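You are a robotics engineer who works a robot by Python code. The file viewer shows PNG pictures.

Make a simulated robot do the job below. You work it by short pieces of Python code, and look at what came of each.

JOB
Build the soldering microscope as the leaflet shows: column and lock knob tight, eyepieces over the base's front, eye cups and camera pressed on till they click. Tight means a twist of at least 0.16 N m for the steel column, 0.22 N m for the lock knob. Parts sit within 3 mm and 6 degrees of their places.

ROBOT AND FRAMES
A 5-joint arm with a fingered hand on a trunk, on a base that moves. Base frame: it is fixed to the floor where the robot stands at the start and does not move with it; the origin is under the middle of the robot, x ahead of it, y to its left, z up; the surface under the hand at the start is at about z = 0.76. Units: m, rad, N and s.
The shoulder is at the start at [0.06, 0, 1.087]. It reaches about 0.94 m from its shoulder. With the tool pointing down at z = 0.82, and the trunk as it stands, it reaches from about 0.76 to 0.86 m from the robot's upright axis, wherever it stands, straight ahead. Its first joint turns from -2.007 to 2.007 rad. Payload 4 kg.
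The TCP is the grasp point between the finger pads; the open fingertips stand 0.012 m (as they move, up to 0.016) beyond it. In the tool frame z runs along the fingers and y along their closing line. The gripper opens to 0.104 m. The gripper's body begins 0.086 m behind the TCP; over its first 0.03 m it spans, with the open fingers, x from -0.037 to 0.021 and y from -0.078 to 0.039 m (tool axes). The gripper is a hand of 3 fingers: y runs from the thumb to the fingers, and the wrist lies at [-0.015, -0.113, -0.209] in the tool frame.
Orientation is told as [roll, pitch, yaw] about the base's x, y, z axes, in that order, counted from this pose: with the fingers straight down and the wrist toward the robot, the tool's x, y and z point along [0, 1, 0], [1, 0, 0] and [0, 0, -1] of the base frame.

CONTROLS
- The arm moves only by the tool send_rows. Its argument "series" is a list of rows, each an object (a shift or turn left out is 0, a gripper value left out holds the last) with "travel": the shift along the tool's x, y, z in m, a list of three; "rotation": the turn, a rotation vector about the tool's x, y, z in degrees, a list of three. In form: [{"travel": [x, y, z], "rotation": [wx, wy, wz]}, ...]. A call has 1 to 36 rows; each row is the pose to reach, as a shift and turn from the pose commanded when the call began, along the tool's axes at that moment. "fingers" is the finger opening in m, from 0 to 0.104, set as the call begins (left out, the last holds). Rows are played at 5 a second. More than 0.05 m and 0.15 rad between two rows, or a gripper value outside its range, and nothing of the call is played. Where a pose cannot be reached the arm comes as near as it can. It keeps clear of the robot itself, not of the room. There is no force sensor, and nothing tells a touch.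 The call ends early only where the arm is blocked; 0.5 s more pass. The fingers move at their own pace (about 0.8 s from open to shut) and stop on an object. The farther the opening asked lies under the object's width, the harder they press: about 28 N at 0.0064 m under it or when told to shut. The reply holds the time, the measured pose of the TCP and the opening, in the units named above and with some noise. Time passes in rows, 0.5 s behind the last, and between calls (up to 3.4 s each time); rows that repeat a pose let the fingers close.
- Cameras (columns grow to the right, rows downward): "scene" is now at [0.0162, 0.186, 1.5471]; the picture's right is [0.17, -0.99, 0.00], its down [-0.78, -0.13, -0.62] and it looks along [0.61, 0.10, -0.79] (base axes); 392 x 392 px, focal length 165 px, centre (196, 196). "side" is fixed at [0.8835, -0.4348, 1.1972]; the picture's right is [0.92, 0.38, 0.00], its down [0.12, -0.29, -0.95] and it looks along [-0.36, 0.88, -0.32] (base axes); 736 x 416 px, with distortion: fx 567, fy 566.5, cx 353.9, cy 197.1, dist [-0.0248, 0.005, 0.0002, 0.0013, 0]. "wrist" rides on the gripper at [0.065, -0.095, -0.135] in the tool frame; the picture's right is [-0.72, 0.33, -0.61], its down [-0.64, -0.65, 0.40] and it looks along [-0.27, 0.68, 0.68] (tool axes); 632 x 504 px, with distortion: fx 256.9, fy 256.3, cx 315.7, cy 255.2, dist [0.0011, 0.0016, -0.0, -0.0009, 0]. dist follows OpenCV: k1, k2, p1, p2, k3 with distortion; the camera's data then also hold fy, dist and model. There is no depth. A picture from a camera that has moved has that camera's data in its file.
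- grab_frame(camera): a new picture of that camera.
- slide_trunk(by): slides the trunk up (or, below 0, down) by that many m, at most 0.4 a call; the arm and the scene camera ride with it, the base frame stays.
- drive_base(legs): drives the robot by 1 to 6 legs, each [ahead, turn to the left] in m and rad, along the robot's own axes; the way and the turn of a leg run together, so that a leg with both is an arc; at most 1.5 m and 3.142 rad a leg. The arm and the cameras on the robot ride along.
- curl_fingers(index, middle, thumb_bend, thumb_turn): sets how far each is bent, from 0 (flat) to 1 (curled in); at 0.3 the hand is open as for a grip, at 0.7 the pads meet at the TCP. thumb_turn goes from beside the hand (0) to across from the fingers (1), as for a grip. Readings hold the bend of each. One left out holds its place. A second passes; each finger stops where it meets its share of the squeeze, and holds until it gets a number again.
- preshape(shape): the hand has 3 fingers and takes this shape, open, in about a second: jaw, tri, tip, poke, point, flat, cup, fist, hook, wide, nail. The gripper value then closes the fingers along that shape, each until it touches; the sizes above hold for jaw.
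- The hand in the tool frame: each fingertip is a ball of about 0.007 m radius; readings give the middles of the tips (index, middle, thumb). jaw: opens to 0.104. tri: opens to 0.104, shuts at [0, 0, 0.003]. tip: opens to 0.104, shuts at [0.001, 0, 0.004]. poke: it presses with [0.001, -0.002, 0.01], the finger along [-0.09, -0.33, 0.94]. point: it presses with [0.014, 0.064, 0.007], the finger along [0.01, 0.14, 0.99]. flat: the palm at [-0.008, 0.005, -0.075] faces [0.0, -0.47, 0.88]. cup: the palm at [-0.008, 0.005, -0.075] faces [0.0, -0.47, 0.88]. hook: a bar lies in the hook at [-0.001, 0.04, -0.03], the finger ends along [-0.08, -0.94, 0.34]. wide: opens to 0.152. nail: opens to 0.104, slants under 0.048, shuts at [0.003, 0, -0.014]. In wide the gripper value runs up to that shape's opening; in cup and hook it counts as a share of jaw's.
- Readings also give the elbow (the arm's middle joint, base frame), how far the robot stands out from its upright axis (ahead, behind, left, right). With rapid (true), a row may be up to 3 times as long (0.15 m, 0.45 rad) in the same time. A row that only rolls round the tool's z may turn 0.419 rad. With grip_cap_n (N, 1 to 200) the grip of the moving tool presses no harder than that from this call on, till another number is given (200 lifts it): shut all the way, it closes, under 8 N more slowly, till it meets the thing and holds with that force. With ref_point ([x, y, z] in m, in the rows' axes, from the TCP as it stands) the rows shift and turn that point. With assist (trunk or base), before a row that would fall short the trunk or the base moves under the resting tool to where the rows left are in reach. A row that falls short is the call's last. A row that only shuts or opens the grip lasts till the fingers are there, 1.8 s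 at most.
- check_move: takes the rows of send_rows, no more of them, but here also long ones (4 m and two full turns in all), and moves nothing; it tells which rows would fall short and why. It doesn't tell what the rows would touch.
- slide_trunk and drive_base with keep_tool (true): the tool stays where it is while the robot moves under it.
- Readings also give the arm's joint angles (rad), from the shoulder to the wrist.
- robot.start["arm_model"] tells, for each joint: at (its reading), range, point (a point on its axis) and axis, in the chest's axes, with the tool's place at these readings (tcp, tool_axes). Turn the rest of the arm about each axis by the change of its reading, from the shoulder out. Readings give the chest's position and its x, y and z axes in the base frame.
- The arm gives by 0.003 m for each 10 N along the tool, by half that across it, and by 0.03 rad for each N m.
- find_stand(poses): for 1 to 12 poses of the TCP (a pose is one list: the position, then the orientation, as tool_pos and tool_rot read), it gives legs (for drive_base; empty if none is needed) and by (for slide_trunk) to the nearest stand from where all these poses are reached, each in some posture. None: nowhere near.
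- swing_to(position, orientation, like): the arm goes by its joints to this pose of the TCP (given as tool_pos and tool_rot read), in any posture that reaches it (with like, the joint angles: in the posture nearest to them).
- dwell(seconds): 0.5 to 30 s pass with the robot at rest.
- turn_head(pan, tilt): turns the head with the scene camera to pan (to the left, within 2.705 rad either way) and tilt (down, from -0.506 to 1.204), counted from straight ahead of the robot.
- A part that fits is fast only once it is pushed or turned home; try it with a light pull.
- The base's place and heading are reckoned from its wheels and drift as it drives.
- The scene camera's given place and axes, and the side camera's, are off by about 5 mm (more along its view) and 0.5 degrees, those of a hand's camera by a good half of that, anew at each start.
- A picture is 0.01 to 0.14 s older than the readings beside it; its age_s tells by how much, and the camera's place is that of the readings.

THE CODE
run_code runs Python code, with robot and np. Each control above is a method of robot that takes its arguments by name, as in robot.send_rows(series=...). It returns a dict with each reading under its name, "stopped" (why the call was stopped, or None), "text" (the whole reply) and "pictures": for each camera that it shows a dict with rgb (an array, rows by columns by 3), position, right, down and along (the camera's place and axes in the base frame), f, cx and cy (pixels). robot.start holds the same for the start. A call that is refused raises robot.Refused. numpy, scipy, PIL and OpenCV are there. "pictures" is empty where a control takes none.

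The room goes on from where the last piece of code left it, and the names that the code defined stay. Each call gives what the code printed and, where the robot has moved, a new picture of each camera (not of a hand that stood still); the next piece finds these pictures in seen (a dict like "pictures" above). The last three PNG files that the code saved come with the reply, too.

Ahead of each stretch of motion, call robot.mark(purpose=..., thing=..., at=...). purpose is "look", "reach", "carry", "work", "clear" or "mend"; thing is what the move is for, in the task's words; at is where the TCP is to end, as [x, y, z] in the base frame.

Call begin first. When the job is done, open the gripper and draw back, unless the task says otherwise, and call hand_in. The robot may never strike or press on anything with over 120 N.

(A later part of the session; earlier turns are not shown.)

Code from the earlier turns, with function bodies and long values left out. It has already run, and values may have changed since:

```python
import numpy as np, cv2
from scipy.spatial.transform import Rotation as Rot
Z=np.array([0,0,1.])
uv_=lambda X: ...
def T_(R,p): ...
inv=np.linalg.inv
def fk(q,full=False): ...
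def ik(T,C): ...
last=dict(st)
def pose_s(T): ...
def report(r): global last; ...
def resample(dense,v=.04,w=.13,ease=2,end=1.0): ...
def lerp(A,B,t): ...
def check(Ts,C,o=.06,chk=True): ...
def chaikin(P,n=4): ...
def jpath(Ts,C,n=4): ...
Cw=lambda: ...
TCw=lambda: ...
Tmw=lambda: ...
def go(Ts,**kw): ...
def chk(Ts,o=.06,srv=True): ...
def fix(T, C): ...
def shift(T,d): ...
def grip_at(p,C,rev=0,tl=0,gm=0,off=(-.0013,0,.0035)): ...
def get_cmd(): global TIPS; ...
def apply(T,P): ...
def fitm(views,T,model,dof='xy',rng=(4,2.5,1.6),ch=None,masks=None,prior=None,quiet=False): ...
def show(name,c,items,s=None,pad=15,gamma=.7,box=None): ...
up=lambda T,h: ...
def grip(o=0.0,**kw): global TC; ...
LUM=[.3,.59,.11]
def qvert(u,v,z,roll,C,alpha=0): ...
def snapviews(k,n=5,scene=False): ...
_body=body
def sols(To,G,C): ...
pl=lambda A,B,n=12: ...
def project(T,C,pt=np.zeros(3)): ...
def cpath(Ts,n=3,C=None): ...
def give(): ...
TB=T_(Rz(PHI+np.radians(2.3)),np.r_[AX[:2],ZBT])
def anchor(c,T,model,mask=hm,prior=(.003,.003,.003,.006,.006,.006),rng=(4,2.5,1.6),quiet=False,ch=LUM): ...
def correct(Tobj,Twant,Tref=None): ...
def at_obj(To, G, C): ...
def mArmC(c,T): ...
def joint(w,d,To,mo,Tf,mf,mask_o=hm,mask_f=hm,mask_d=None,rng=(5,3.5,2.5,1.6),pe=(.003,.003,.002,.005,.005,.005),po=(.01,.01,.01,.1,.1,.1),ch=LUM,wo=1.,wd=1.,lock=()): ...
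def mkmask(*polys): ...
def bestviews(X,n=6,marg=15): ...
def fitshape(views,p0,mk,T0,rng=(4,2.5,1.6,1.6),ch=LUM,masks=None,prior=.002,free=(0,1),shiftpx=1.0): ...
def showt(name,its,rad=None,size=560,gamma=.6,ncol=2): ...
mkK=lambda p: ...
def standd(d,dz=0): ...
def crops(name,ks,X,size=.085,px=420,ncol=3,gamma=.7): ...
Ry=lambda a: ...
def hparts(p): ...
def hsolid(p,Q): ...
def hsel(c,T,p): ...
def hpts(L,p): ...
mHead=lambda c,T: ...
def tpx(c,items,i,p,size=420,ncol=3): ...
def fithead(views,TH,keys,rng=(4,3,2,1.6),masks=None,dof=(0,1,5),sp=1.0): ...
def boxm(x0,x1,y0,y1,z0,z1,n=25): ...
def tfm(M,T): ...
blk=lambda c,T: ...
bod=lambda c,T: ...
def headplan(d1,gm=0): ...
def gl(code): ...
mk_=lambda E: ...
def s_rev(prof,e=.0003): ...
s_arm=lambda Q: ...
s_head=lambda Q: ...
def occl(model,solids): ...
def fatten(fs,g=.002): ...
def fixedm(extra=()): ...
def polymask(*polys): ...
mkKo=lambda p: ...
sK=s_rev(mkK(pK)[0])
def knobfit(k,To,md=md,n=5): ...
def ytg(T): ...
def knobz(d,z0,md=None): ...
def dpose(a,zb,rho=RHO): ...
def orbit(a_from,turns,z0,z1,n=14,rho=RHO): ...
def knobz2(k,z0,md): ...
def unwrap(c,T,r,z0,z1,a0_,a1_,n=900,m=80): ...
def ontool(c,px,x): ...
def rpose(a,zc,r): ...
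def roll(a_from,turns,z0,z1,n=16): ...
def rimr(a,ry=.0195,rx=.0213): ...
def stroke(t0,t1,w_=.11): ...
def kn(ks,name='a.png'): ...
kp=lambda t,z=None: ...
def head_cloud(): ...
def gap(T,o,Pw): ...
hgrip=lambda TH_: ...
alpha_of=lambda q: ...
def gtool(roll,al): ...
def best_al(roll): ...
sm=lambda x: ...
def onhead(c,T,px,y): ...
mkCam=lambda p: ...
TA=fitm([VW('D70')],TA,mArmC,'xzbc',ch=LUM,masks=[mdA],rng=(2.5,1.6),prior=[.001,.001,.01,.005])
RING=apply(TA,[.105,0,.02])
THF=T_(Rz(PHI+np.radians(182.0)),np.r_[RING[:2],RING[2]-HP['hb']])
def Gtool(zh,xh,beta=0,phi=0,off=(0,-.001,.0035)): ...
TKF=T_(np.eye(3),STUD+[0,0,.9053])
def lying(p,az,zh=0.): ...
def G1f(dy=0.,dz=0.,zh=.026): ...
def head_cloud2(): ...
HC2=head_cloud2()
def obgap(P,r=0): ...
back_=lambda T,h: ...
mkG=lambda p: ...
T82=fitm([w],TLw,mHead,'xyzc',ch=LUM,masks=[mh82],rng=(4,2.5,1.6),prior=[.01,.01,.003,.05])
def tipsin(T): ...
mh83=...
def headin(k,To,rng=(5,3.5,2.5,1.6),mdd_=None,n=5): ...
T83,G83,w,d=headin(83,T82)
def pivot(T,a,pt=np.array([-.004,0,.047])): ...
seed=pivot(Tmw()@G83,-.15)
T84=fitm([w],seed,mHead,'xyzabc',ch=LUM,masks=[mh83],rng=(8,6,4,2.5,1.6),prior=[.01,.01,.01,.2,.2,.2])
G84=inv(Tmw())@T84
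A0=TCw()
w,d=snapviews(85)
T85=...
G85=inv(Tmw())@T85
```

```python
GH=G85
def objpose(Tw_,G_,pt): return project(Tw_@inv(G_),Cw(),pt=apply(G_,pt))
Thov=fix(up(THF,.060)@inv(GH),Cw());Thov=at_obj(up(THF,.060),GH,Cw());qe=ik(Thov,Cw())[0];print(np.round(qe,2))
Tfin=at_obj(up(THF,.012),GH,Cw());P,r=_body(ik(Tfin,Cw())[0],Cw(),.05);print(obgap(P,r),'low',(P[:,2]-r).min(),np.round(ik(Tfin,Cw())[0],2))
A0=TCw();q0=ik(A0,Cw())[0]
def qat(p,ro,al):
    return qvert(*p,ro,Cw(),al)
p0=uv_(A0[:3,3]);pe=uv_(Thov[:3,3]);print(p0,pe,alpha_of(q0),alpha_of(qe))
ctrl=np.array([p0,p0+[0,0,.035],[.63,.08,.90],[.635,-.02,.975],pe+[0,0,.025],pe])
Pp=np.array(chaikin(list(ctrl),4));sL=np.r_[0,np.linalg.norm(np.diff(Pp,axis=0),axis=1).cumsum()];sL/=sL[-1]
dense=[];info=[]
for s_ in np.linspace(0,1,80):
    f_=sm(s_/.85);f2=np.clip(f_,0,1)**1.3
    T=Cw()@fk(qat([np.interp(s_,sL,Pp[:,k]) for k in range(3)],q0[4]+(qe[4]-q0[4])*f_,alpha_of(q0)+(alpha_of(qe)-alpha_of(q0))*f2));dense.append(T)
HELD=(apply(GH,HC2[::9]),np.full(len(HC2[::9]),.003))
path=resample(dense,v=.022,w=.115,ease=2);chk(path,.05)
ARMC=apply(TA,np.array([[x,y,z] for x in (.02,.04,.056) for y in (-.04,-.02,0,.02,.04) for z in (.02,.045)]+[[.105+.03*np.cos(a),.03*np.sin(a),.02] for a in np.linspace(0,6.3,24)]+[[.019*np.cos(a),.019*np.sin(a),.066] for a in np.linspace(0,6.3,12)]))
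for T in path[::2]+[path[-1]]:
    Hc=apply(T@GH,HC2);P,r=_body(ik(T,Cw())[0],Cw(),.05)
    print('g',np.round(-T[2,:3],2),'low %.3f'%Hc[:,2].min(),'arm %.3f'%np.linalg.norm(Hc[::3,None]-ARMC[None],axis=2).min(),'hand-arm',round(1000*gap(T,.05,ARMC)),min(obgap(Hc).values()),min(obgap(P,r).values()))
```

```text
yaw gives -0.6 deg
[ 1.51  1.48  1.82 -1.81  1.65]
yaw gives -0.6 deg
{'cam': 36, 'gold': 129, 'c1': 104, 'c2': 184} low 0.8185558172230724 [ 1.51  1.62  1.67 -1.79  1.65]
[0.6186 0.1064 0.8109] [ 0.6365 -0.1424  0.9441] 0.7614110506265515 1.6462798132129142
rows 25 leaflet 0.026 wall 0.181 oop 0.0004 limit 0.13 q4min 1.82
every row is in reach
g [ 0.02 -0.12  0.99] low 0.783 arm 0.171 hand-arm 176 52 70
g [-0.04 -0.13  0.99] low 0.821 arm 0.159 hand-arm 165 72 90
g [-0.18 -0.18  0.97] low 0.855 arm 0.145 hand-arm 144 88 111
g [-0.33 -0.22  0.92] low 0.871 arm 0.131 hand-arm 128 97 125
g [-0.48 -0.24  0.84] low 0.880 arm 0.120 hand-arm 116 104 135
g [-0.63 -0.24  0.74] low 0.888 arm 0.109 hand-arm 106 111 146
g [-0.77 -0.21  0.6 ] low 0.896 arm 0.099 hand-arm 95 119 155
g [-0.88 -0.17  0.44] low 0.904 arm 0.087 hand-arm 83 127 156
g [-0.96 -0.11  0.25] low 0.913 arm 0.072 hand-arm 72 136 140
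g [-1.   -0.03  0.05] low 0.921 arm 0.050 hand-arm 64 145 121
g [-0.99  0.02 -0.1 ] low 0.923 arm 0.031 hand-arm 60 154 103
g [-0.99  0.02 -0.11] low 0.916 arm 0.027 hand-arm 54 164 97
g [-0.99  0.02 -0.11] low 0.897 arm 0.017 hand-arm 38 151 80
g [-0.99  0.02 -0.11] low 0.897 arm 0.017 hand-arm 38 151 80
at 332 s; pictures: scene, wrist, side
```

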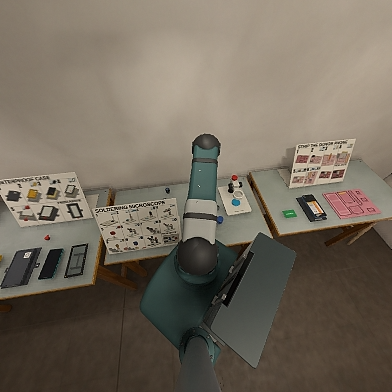

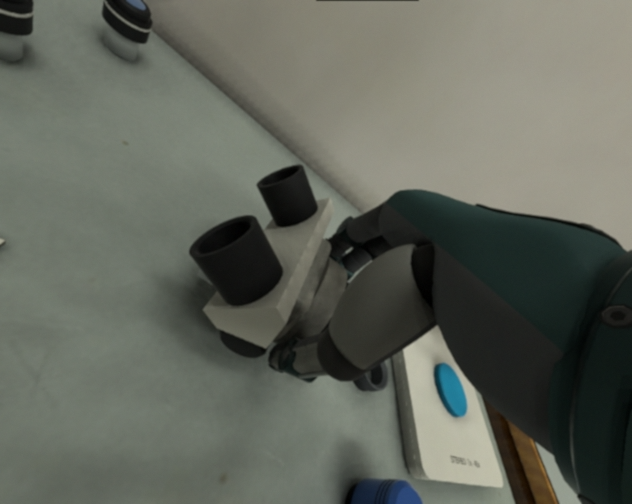

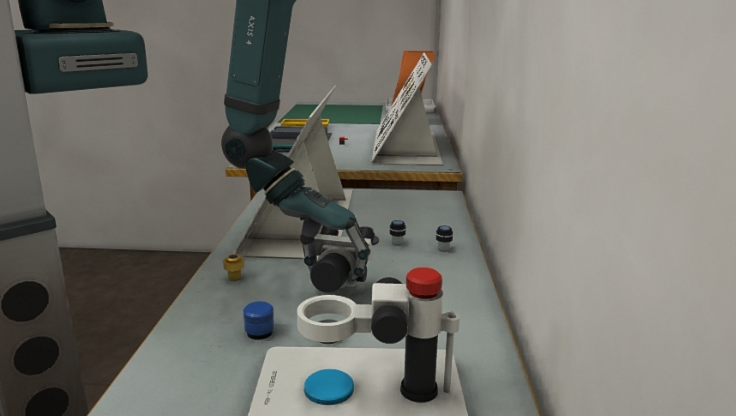

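```python
robot.mark(purpose='carry',thing='head',at=Tfin[:3,3].tolist())
go(path);give()
w,d=snapviews(86)
To=Tmw()@GH
show('a.png',w,[(To,mHead),(TA,mArmC)],box=(130,130,480,480),s=3)
show('b.png',d,[(To,mHead),(TA,mArmC)],box=(260,150,420,345),s=6)
```

```text
t 338.4 stopped None | meas uvz [ 0.6295 -0.1716  0.9447] rpy [ 96.5   1.3 -96.3] open 0.0448 bend [0.5, 0.54, 0.55, 1.0] q [ 1.513  1.477  1.819 -1.803  1.656] chest [0.1054, 0.1893, 1.2713]
   cmd uvz [ 0.6295 -0.1707  0.9441] rpy [ 96.3   1.2 -96.3] | cmd-want mm 0.2 mrad 0.3 | meas-cmd uvz mm [ 0.  -0.9  0.6] rot mrad [ 2.3 -4.2 -0.5]
   world uvz [ 0.6366 -0.1435  0.9447] rpy [ 96.5   1.3 -94. ]
   give: joints mrad [-1. -4. -1.  2.  3.] rot [ 2.3 -4.2 -0.5] tips [[0.006, 0.0324, 0.0042], [-0.0117, 0.0282, 0.0039], [0.0, -0.0353, 0.0037]]
a.png box (130, 130, 480, 480) s 3
b.png box (260, 150, 420, 345) s 6
at 338 s; pictures: scene, wrist, side, a.png, b.png
```

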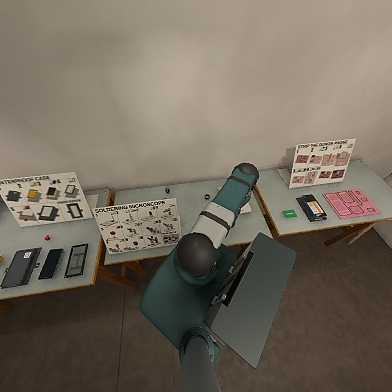

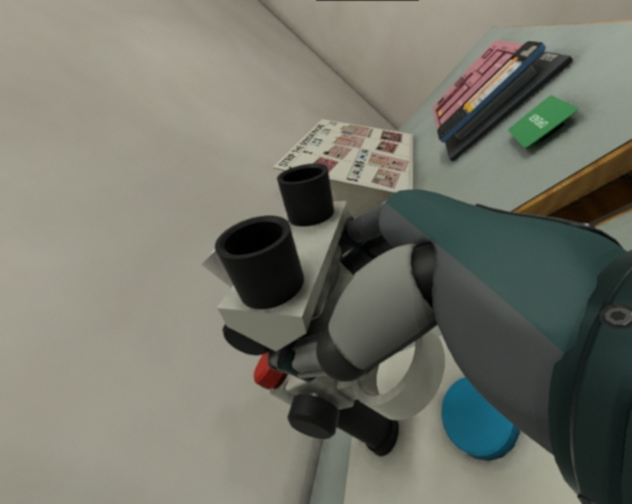

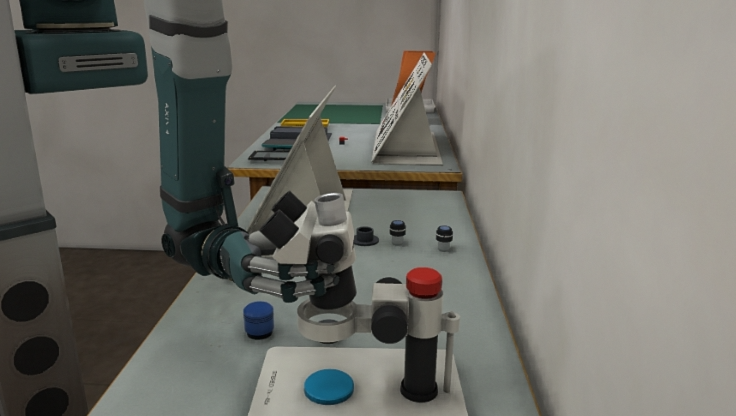

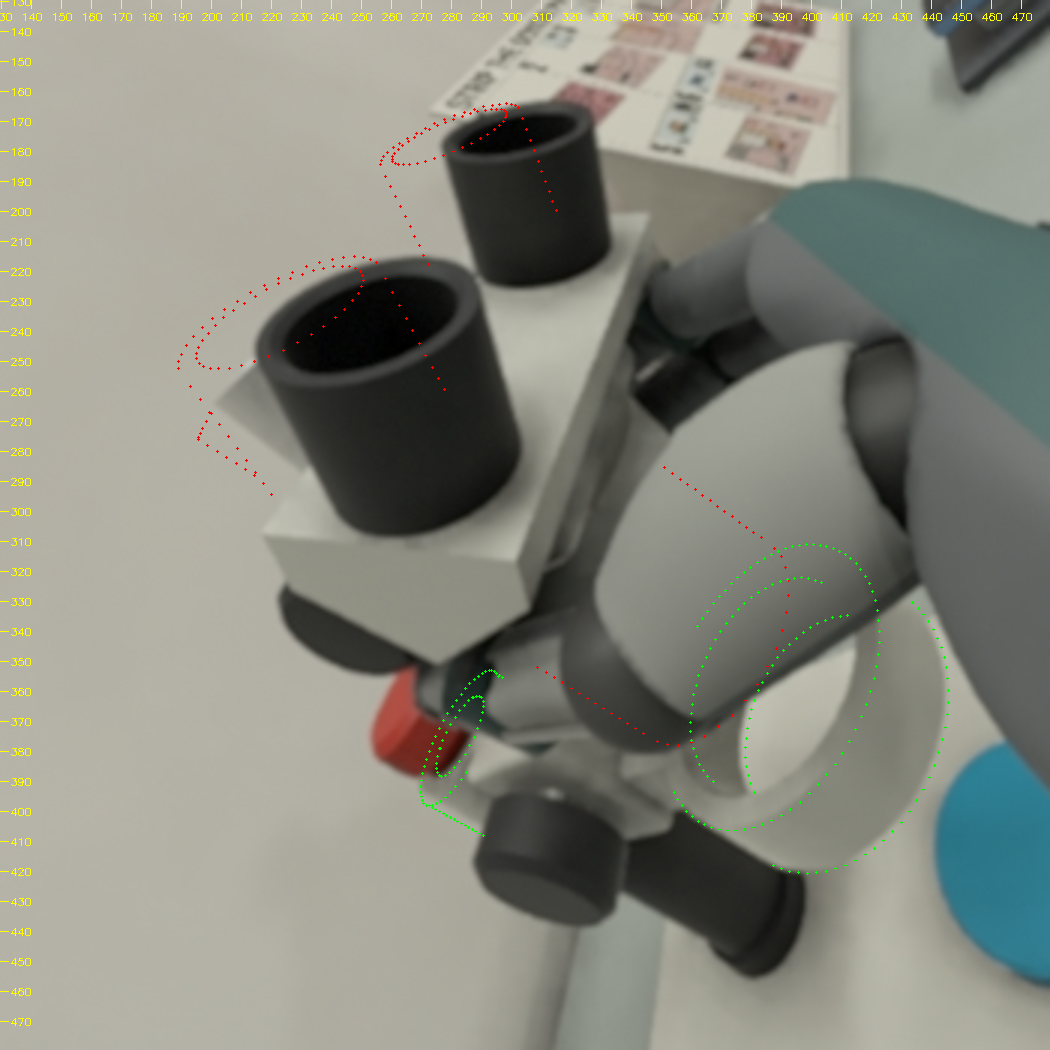

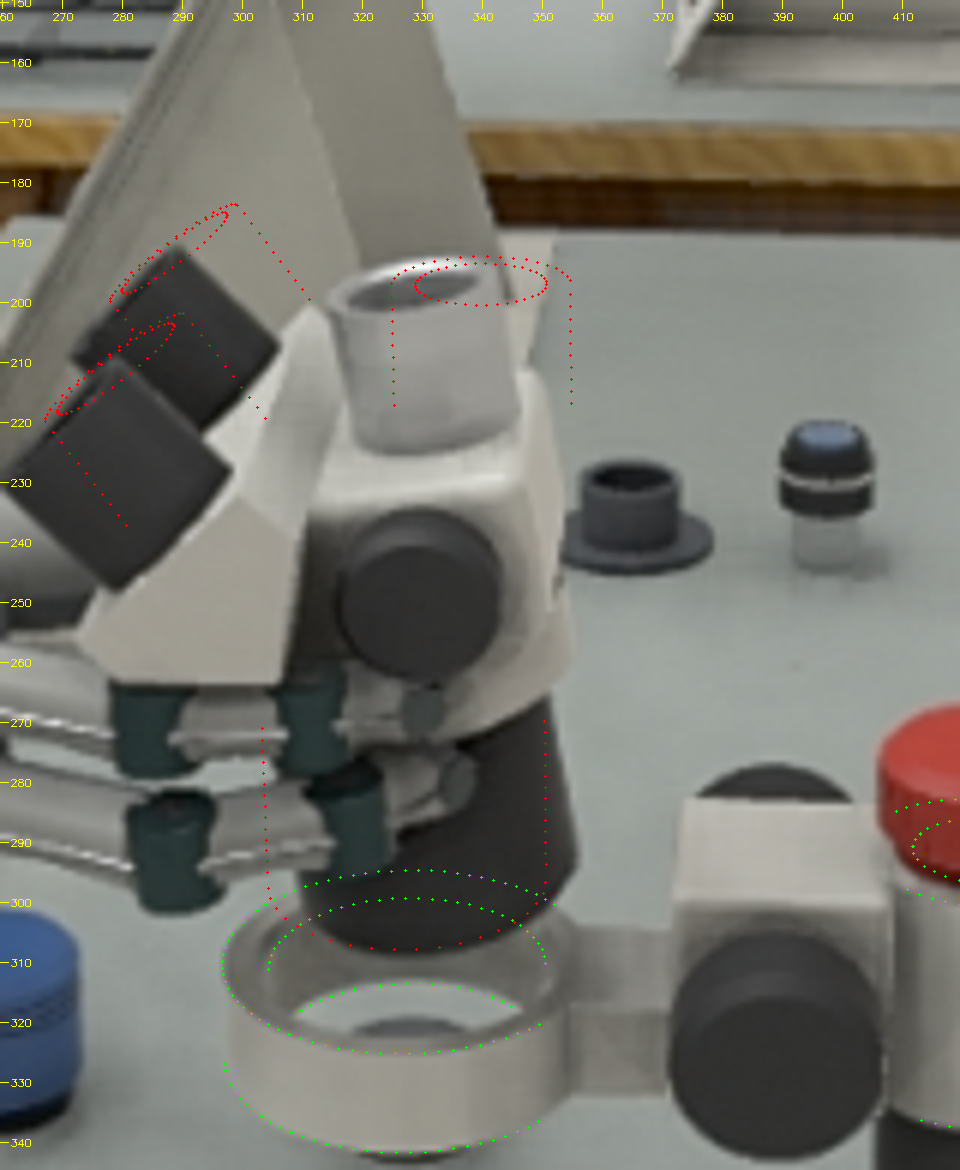

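```python
mh86=mkmask([(266,350),(305,330),(328,305),(340,235),(400,180),(632,230),(632,504),(540,504),(440,325),(362,372),(345,385),(305,385),(266,372)])
md86=polymask([(230,230),(262,232),(280,250),(274,256),(280,262),(340,262),(341,285),(326,296),(310,298),(280,305),(230,305)])
seed=pivot(To,.16)
T86=fitm([w,d],seed,mHead,'xyzabc',ch=LUM,masks=[mh86,md86],rng=(8,6,4,2.5,1.6),prior=[.01,.01,.01,.2,.2,.2])
mF=fixedm([(TKF,fatten(sK)),(T86,fatten(s_head))])
T86,cw,E=joint(w,d,T86,mHead,TB,mF,mask_o=mh86,mask_f=mh86,mask_d=md86,rng=(3,2,1.6))
def head_rep(T): print('barrel vs ring',np.round(1000*uv_(T[:3,3]-RING),1),'axis',np.round(uv_(T[:3,2]),3),'yaw %.1f'%(np.degrees(np.arctan2(*uv_(T[:3,0])[[1,0]]))%360))
head_rep(T86);tipsin(inv(E)@T86)
show('a.png',cw,[(T86,mHead),(TB,mF)],box=(180,130,530,480),s=3)
show('b.png',d,[(T86,mHead),(TA,mArmC)],box=(250,180,400,345),s=7)
```

```text
fit xyzabc moved [ -0.9  -0.2  -1.4   3.4   4.  -13.7] bias [ 0. -0.] med res 0.25 n [167, 216] -> uvz [ 0.6399 -0.1422  0.8957] axis [-0.16  -0.007  0.987]
joint: cam [-0.5  0.2 -0.1  7.4  6.5 -0.3] obj [-0.3  0.1  0.   5.5  3.5 -2.2] bias [ 0.1  -0.18 -0.14] res [(170, 0.31), (219, 0.39), (227, 0.41)]
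   obj [ 0.6396 -0.1421  0.8957] axis [-0.156 -0.012  0.988]
barrel vs ring [ 6.6 -0.8 15.2] axis [-0.156 -0.012  0.988] yaw 180.4
tips in head [[-6.1, 33.2, 54.4], [-5.2, 28.8, 36.7], [-10.7, -34.4, 48.8]] [33.7 29.3 36. ]
a.png box (180, 130, 530, 480) s 3
b.png box (250, 180, 400, 345) s 7
at 338 s; pictures: a.png, b.png
```

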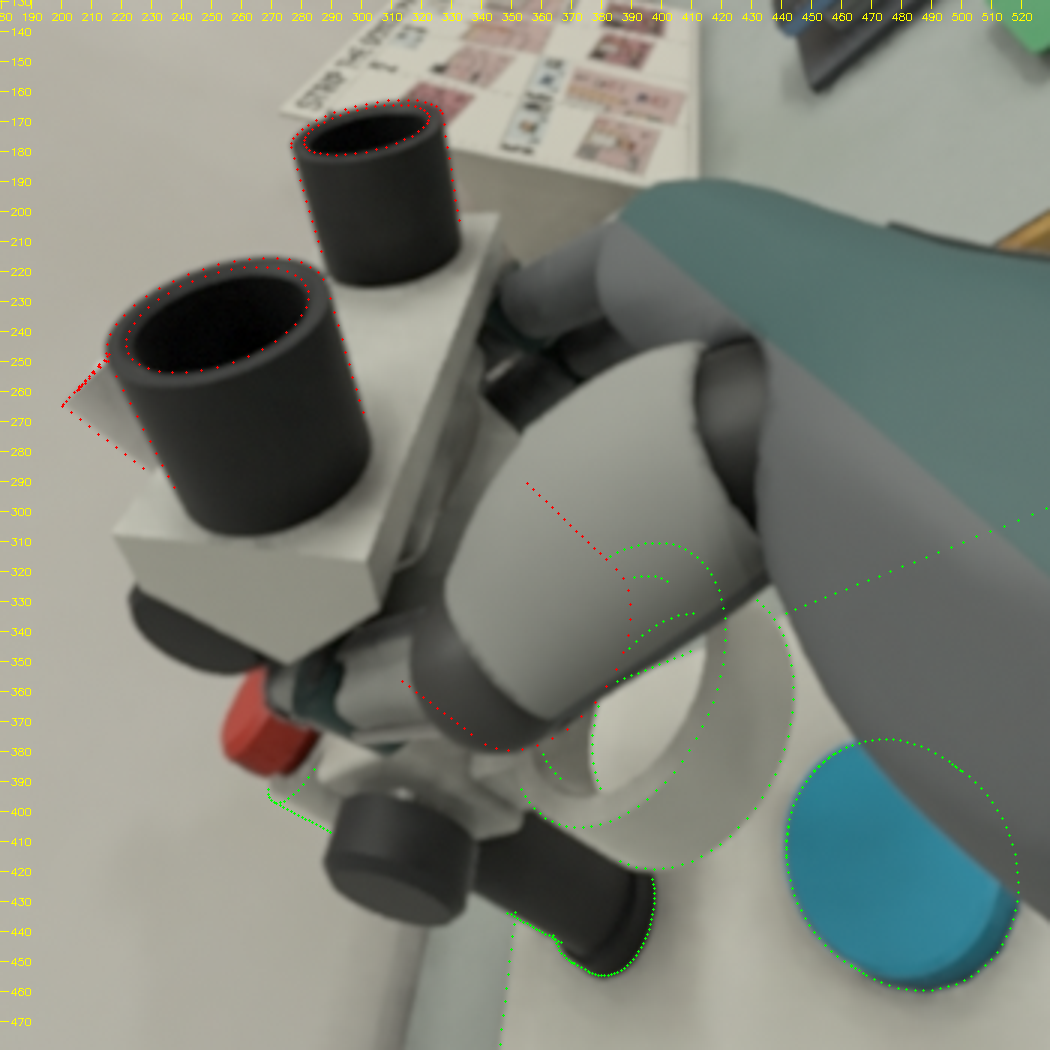

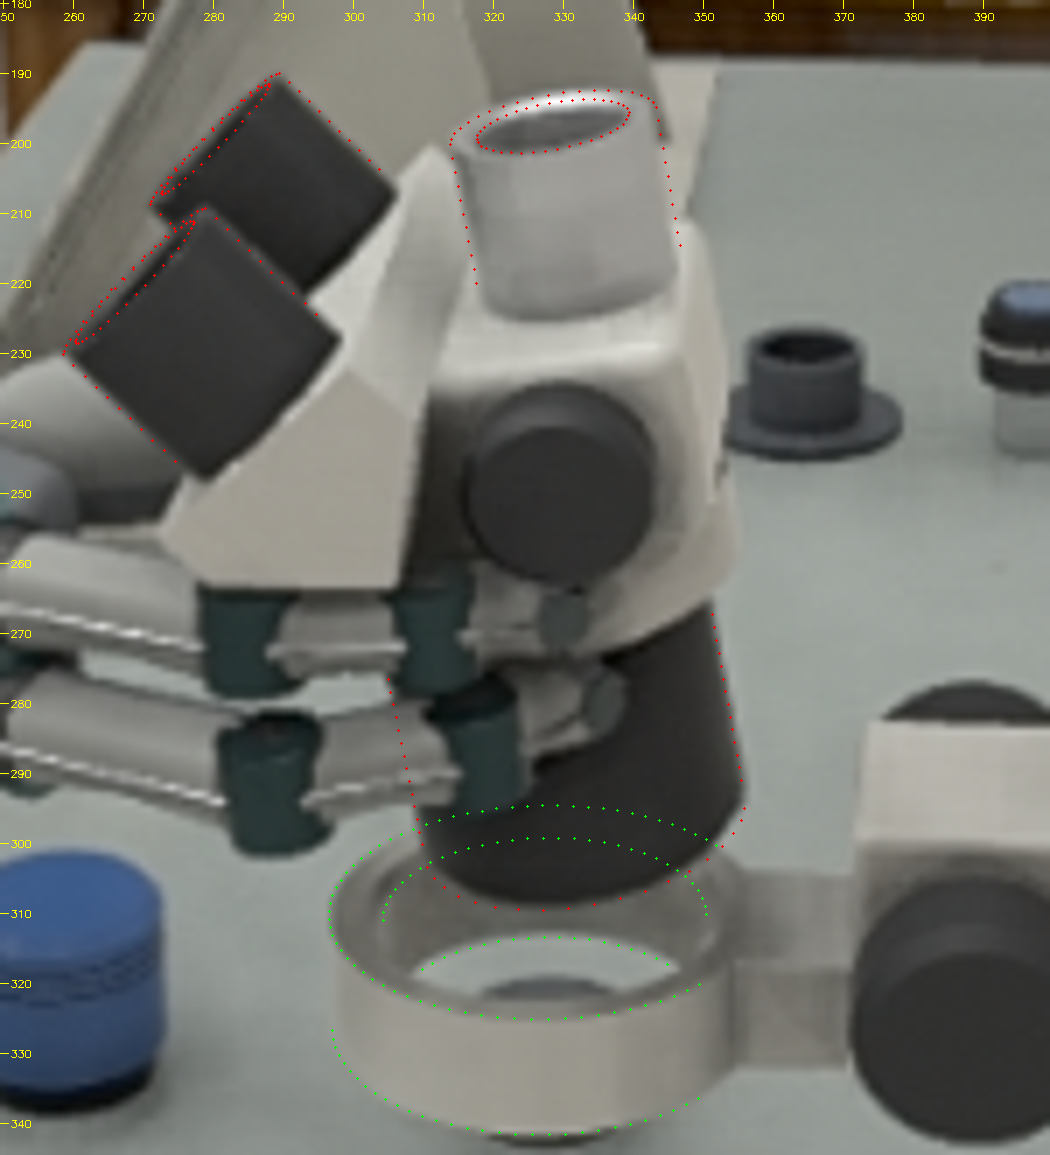

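```python
Gc=inv(TCw())@T86
AXR=TA[:3,2]
def hpose(h,Gc,dxy=np.zeros(3)):
    Tw_=T_(Rot.align_vectors([(AXR+Z)/2],[Z])[0].as_matrix()@THF[:3,:3],RING+dxy+[0,0,h]);return at_obj(Tw_,Gc,Cw())
Tn=hpose(.005,Gc);head_rep(Tn@Gc)
path=resample(cpath([TCw(),up(Tn,.007),Tn]),v=.006,w=.05,ease=1);print(len(path),[round(1000*(apply(T@Gc,HC2)[:,2].min()-RING[2]),1) for T in path])
robot.mark(purpose='carry',thing='head',at=Tn[:3,3].tolist())
go(path);give()
w,d=snapviews(87)
To=TCw()@Gc
md87=polymask([(230,230),(262,230),(280,248),(274,256),(280,268),(342,272),(341,296),(326,305),(310,305),(280,305),(230,305)])
mF=fixedm([(TKF,fatten(sK)),(To,fatten(s_head))])
T87,cw,E=joint(w,d,To,mHead,TB,mF,mask_o=mh86,mask_f=mh86,mask_d=md87,rng=(5,3.5,2.5,1.6));head_rep(T87);tipsin(inv(E)@T87)
show('b.png',d,[(T87,mHead),(TA,mArmC)],box=(250,180,400,345),s=7)
```

```text
yaw gives -1.7 deg
barrel vs ring [0. 0. 5.] axis [0.004 0.003 1.   ] yaw 180.3
6 [np.float64(11.3), np.float64(11.4), np.float64(11.6), np.float64(11.1), np.float64(7.3), np.float64(4.9)]
t 339.9 stopped None | meas uvz [ 0.6324 -0.17    0.9345] rpy [ 87.   -0.5 -96.4] open 0.0448 bend [0.5, 0.54, 0.55, 1.0] q [ 1.513  1.417  1.881 -1.691  1.532] chest [0.1045, 0.1894, 1.272]
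   cmd uvz [ 0.6307 -0.1692  0.9338] rpy [ 87.2  -0.4 -96.5] | cmd-want mm 0.1 mrad 0.2 | meas-cmd uvz mm [ 1.6 -0.8  0.7] rot mrad [-1.7  2.9  2. ]
   world uvz [ 0.6395 -0.1418  0.9345] rpy [ 87.   -0.5 -94.1]
   give: joints mrad [-0. -6. -2. 10. -4.] rot [-1.7  2.9  2. ] tips [[0.0042, 0.0329, 0.0041], [-0.0117, 0.0282, 0.0039], [0.0, -0.0353, 0.0037]]
joint: cam [-0.8 -0.6 -0.9  9.   5.1 -1.9] obj [ 0.8 -0.4 -0.7  1.9  5.9  1.9] bias [-0.01 -0.19 -0.  ] res [(174, 0.29), (219, 0.34), (252, 0.28)]
   obj [ 0.6338 -0.1416  0.8848] axis [0.01  0.001 1.   ]
barrel vs ring [ 0.8 -0.4  4.2] axis [0.01  0.001 1.   ] yaw 180.4
tips in head [[-6.0, 33.8, 52.9], [-5.4, 29.0, 37.0], [-10.8, -34.3, 48.8]] [34.3 29.5 35.9]
b.png box (250, 180, 400, 345) s 7
at 340 s; pictures: scene, wrist, side, b.png
```

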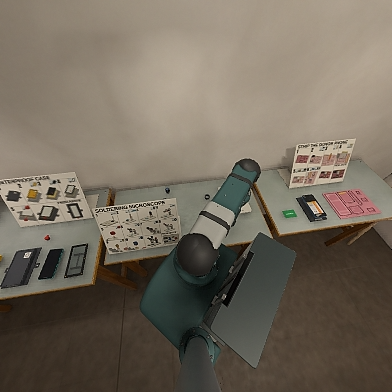

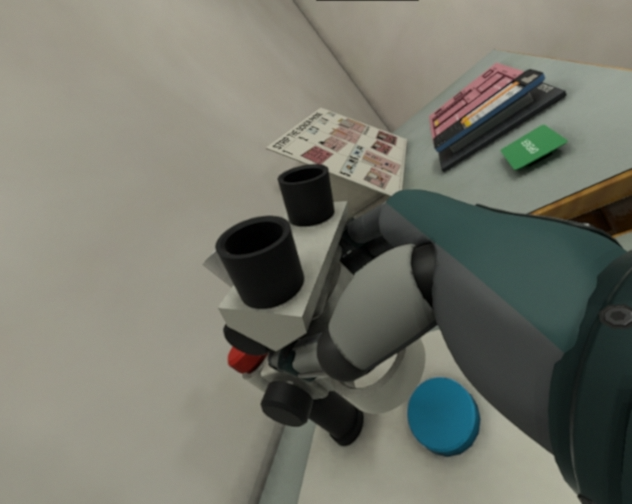

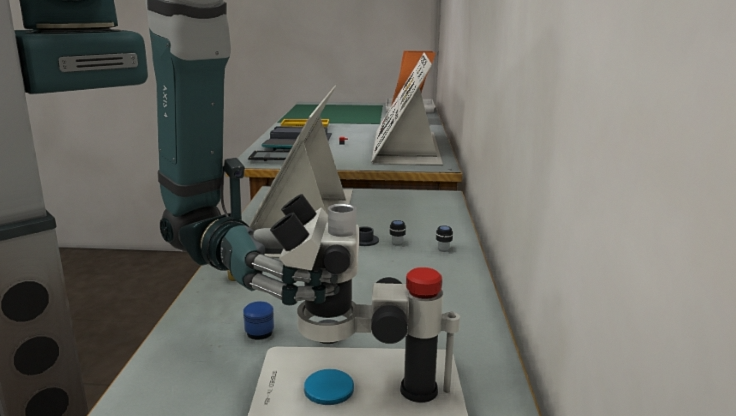

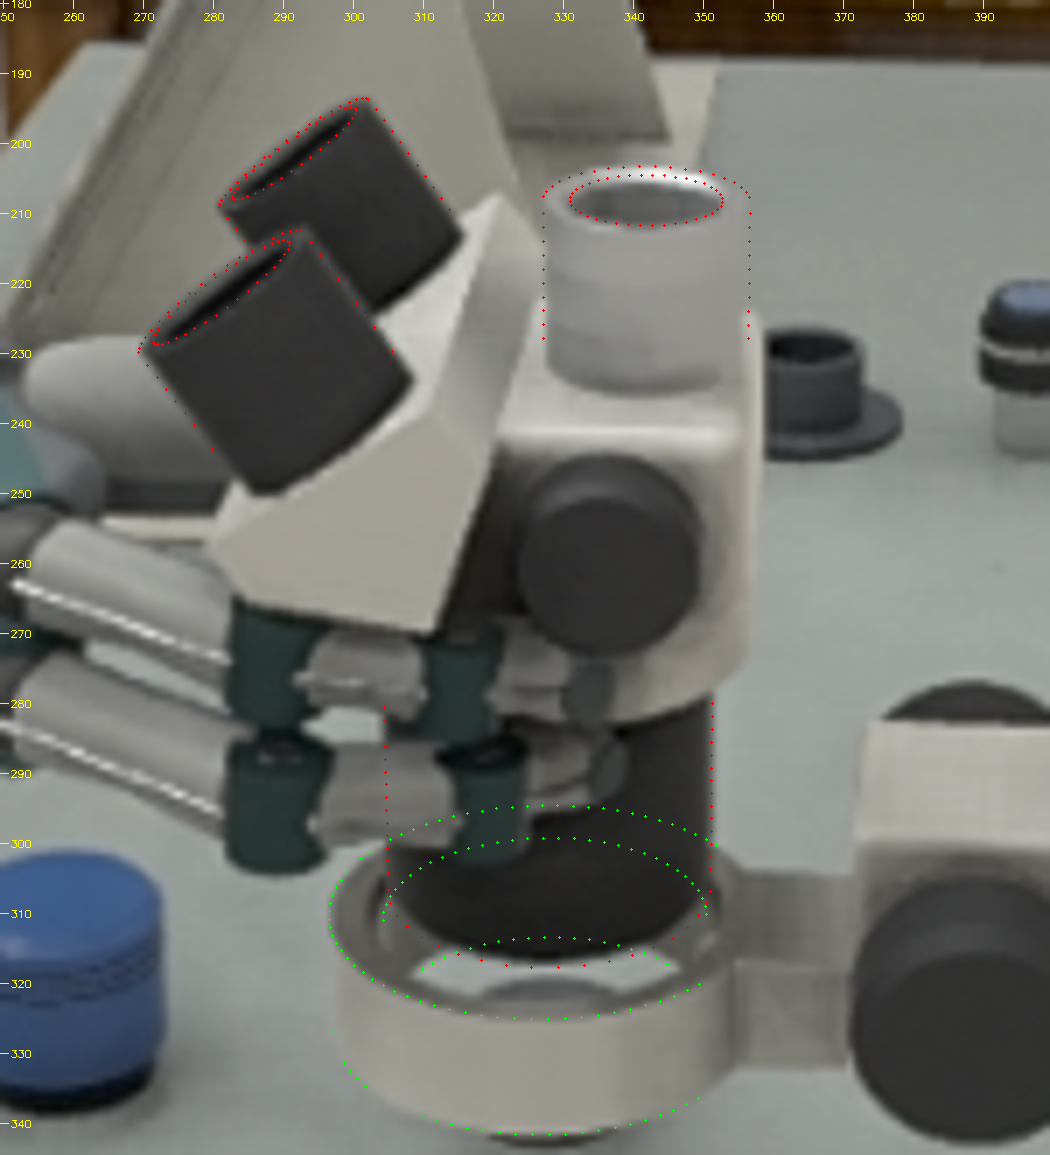

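```python
Gc=inv(TCw())@T87
Ta=hpose(.002,Gc);Tb_=hpose(-.0255,Gc)
path=[Ta]+resample(pl(Ta,Tb_),v=.006,ease=1)
robot.mark(purpose='carry',thing='head',at=Tb_[:3,3].tolist())
go(path);give()
w,d=snapviews(88)
To=TCw()@Gc
md88=polymask([(230,255),(262,255),(280,272),(274,280),(280,292),(342,294),(356,296),(356,345),(230,345)])
mF=fixedm([(TKF,fatten(sK)),(To,fatten(s_head))])
T88,cw,E=joint(w,d,To,mHead,TB,mF,mask_o=mh86,mask_f=mh86,mask_d=md88,rng=(5,3.5,2.5,1.6));head_rep(T88);tipsin(inv(E)@T88)
show('b.png',d,[(T88,mHead),(TA,mArmC)],box=(250,200,400,365),s=7)
```

```text
yaw gives -1.6 deg
yaw gives -1.6 deg
t 341.6 stopped None | meas uvz [ 0.6294 -0.1704  0.9047] rpy [ 87.6  -0.6 -96.4] open 0.0448 bend [0.5, 0.54, 0.55, 1.0] q [ 1.513  1.513  1.791 -1.707  1.539] chest [0.1043, 0.1894, 1.272]
   cmd uvz [ 0.6296 -0.1685  0.9042] rpy [ 87.5  -0.5 -96.5] | cmd-want mm 0.2 mrad 0.2 | meas-cmd uvz mm [-0.3 -1.9  0.5] rot mrad [-1.7 -1.7  2.4]
   world uvz [ 0.6365 -0.1422  0.9048] rpy [ 87.6  -0.6 -94.1]
   give: joints mrad [-1. -1. -4.  2.  1.] rot [-1.7 -1.5  2.3] tips [[0.0042, 0.0329, 0.0041], [-0.0117, 0.0282, 0.0039], [0.0, -0.0353, 0.0037]]
joint: cam [-0.2  3.1 -2.6 -6.2  0.1 -3.1] obj [ -1.5   1.9  -2.6 -18.2 -10.6  -1.2] bias [-0.09 -0.05 -0.13] res [(171, 0.3), (187, 0.32), (238, 0.4)]
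   obj [ 0.6315 -0.1393  0.8526] axis [-0.007  0.022  1.   ]
barrel vs ring [ -1.4   2.  -28. ] axis [-0.007  0.022  1.   ] yaw 180.3
tips in head [[-6.9, 34.2, 53.2], [-6.3, 29.4, 37.4], [-11.7, -33.8, 49.4]] [34.9 30.  35.8]
b.png box (250, 200, 400, 365) s 7
at 342 s; pictures: scene, wrist, side, b.png
```

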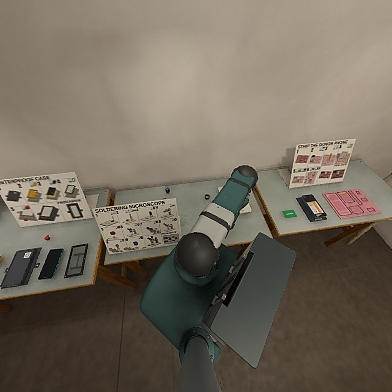

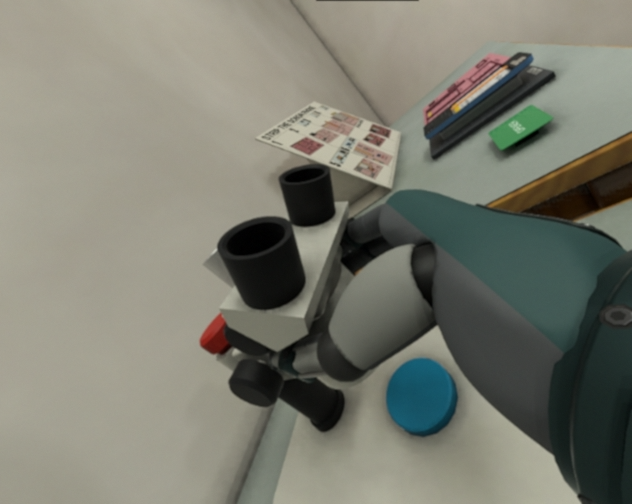

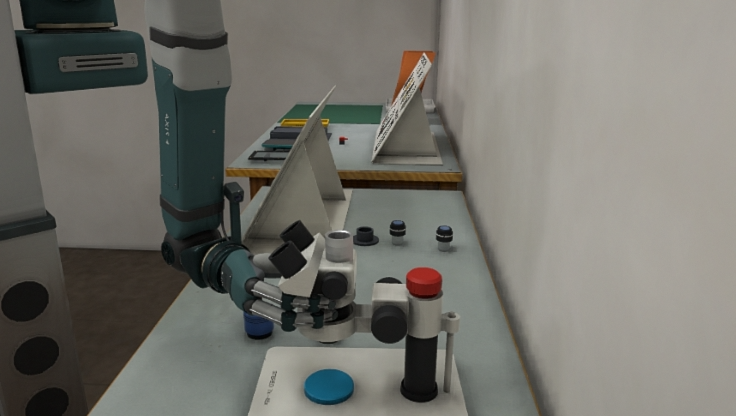

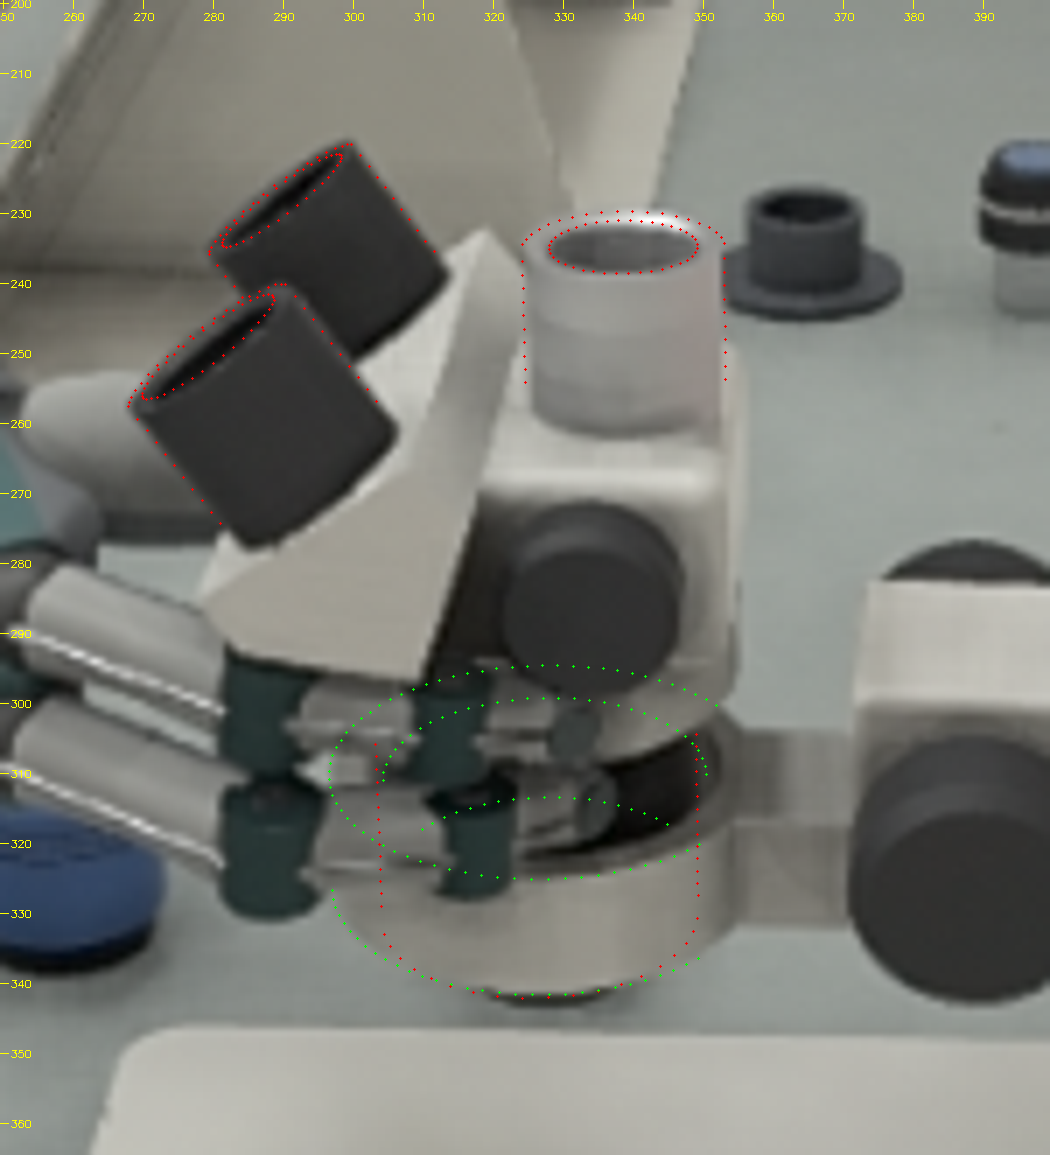

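```python
import inspect
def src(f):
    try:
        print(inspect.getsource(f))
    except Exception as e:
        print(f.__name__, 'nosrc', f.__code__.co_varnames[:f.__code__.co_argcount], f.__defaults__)
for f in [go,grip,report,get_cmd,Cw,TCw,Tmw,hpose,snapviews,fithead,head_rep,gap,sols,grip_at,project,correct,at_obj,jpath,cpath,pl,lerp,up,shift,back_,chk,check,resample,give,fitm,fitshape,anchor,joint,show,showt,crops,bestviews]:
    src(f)
print(pose_s(TCw()), pose_s(Tmw()))
```

```text
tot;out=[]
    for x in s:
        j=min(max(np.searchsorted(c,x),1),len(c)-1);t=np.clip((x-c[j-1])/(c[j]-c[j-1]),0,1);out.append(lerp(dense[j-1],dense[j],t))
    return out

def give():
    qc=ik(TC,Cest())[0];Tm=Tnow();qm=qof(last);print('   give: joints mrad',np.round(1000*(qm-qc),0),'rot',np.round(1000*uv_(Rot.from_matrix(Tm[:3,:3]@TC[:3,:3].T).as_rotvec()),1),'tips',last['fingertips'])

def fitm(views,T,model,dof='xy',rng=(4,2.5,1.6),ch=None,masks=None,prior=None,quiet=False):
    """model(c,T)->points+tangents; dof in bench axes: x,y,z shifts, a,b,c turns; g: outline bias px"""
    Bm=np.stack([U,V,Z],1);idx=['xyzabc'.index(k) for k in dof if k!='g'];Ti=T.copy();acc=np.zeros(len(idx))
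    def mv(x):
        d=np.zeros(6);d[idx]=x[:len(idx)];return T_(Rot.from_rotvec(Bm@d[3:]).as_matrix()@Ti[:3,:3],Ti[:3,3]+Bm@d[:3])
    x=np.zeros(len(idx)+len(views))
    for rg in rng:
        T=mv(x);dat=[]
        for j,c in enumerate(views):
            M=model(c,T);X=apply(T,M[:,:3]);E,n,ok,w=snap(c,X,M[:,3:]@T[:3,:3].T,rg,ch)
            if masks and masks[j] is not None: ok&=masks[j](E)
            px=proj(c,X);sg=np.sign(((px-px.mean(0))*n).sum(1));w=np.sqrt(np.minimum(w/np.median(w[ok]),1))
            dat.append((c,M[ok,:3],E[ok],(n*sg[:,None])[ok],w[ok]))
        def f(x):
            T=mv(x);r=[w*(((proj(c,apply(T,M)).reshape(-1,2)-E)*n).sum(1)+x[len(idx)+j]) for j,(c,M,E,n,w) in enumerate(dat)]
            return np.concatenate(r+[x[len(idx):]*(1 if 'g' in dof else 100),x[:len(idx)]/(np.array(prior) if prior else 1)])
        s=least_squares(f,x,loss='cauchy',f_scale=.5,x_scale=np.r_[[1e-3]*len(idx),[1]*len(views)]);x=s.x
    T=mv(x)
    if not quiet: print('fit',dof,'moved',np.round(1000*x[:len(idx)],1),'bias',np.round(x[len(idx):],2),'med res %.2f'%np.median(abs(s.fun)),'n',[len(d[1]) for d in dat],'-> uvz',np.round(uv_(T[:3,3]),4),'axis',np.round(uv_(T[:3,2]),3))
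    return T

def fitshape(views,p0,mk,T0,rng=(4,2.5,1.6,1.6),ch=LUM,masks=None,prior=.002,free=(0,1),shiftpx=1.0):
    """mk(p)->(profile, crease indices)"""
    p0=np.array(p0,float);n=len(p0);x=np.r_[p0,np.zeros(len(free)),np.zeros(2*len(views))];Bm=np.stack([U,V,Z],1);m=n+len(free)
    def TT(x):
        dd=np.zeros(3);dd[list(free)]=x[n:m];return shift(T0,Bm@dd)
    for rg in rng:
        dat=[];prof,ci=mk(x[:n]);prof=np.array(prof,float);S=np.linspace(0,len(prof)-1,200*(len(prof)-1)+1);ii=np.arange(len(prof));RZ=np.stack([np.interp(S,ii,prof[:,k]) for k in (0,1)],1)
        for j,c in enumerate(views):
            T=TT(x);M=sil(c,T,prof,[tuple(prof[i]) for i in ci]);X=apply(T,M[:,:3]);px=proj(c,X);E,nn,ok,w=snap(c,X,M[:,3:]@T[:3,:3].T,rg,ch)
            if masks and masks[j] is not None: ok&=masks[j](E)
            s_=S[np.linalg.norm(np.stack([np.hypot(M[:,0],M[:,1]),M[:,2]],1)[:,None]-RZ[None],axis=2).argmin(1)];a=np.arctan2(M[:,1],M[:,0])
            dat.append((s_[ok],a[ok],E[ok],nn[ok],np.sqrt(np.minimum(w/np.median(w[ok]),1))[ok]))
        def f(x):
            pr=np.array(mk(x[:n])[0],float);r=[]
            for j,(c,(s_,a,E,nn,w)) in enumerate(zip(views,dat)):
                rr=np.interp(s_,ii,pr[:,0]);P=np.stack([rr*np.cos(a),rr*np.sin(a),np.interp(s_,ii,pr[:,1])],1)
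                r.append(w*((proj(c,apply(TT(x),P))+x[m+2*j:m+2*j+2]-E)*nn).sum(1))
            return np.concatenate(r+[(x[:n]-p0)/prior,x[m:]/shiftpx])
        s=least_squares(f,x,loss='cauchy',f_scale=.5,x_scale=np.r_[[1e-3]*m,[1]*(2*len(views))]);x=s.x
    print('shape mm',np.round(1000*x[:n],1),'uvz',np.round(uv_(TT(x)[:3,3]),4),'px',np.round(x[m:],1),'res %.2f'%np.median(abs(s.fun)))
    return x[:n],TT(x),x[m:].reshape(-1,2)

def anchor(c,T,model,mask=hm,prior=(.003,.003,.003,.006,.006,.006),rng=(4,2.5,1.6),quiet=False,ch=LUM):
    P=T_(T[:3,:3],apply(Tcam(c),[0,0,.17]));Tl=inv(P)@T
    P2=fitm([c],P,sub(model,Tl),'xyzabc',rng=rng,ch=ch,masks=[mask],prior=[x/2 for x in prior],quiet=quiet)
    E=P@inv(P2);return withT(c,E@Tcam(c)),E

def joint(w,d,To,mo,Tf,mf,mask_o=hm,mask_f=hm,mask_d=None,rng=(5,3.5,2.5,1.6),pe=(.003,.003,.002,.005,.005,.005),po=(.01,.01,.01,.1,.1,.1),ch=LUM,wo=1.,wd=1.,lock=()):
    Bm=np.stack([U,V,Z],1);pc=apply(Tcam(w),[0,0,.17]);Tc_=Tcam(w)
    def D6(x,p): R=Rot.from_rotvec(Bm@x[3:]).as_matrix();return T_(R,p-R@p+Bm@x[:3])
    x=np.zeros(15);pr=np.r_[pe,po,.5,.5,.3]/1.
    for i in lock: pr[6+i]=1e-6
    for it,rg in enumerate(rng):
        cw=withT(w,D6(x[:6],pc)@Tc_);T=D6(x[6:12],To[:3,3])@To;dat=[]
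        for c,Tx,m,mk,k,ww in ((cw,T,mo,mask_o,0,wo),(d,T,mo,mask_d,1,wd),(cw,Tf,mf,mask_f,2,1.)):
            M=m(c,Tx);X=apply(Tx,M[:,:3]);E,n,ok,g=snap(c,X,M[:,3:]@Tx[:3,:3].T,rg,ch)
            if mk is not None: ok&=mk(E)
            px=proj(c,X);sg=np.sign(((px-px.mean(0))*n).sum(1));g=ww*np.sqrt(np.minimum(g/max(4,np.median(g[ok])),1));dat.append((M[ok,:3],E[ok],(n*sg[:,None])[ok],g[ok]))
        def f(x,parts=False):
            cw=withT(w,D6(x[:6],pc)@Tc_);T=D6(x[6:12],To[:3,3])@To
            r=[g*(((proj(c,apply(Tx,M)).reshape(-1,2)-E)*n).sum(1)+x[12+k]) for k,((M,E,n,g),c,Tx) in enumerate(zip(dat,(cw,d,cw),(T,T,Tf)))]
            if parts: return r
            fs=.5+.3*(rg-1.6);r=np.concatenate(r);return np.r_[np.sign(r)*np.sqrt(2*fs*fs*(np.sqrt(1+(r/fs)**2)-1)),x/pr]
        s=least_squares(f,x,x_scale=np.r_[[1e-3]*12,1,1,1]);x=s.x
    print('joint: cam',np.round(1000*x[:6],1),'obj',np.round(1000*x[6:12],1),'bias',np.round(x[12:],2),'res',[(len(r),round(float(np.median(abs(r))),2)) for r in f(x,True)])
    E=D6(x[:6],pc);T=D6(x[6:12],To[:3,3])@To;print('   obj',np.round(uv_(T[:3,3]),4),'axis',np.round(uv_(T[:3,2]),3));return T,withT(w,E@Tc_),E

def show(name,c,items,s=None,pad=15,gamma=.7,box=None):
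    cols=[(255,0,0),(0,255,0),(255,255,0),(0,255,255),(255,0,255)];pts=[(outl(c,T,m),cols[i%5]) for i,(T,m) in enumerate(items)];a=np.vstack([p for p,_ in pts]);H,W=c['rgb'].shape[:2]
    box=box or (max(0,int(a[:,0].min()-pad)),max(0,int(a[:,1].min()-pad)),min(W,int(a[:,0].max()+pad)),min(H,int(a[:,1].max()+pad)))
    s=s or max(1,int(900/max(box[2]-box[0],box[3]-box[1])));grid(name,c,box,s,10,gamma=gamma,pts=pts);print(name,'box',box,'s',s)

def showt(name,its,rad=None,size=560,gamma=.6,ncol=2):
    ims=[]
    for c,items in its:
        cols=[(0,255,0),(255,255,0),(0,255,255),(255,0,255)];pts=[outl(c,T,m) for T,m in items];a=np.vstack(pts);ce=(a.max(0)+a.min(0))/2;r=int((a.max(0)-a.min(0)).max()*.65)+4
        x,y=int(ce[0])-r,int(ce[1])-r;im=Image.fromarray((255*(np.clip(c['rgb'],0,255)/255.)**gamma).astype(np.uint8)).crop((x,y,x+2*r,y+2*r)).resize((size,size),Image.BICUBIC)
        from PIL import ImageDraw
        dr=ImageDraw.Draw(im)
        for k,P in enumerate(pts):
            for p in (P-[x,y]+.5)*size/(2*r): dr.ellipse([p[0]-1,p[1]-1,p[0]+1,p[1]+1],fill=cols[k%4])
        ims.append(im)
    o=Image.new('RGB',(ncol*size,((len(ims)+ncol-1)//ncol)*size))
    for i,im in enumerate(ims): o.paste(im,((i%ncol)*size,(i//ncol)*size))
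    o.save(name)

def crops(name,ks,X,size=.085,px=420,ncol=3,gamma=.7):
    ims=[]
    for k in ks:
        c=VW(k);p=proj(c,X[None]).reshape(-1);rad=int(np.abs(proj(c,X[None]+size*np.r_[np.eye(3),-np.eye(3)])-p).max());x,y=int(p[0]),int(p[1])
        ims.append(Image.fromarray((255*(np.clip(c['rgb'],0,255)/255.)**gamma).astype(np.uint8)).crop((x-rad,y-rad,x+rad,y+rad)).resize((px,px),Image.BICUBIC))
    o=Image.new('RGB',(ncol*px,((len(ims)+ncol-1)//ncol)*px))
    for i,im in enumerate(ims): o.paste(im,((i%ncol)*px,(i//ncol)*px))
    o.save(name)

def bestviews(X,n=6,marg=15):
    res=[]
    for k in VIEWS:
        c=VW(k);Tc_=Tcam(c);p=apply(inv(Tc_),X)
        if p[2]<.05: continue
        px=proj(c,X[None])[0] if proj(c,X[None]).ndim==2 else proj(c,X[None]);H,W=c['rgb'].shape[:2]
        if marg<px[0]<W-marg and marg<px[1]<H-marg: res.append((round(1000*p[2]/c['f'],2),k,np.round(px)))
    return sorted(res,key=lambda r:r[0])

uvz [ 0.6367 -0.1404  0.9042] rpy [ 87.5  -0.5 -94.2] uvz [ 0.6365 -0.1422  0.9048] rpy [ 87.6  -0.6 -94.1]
at 342 s; pictures: none, as the robot has not moved
```

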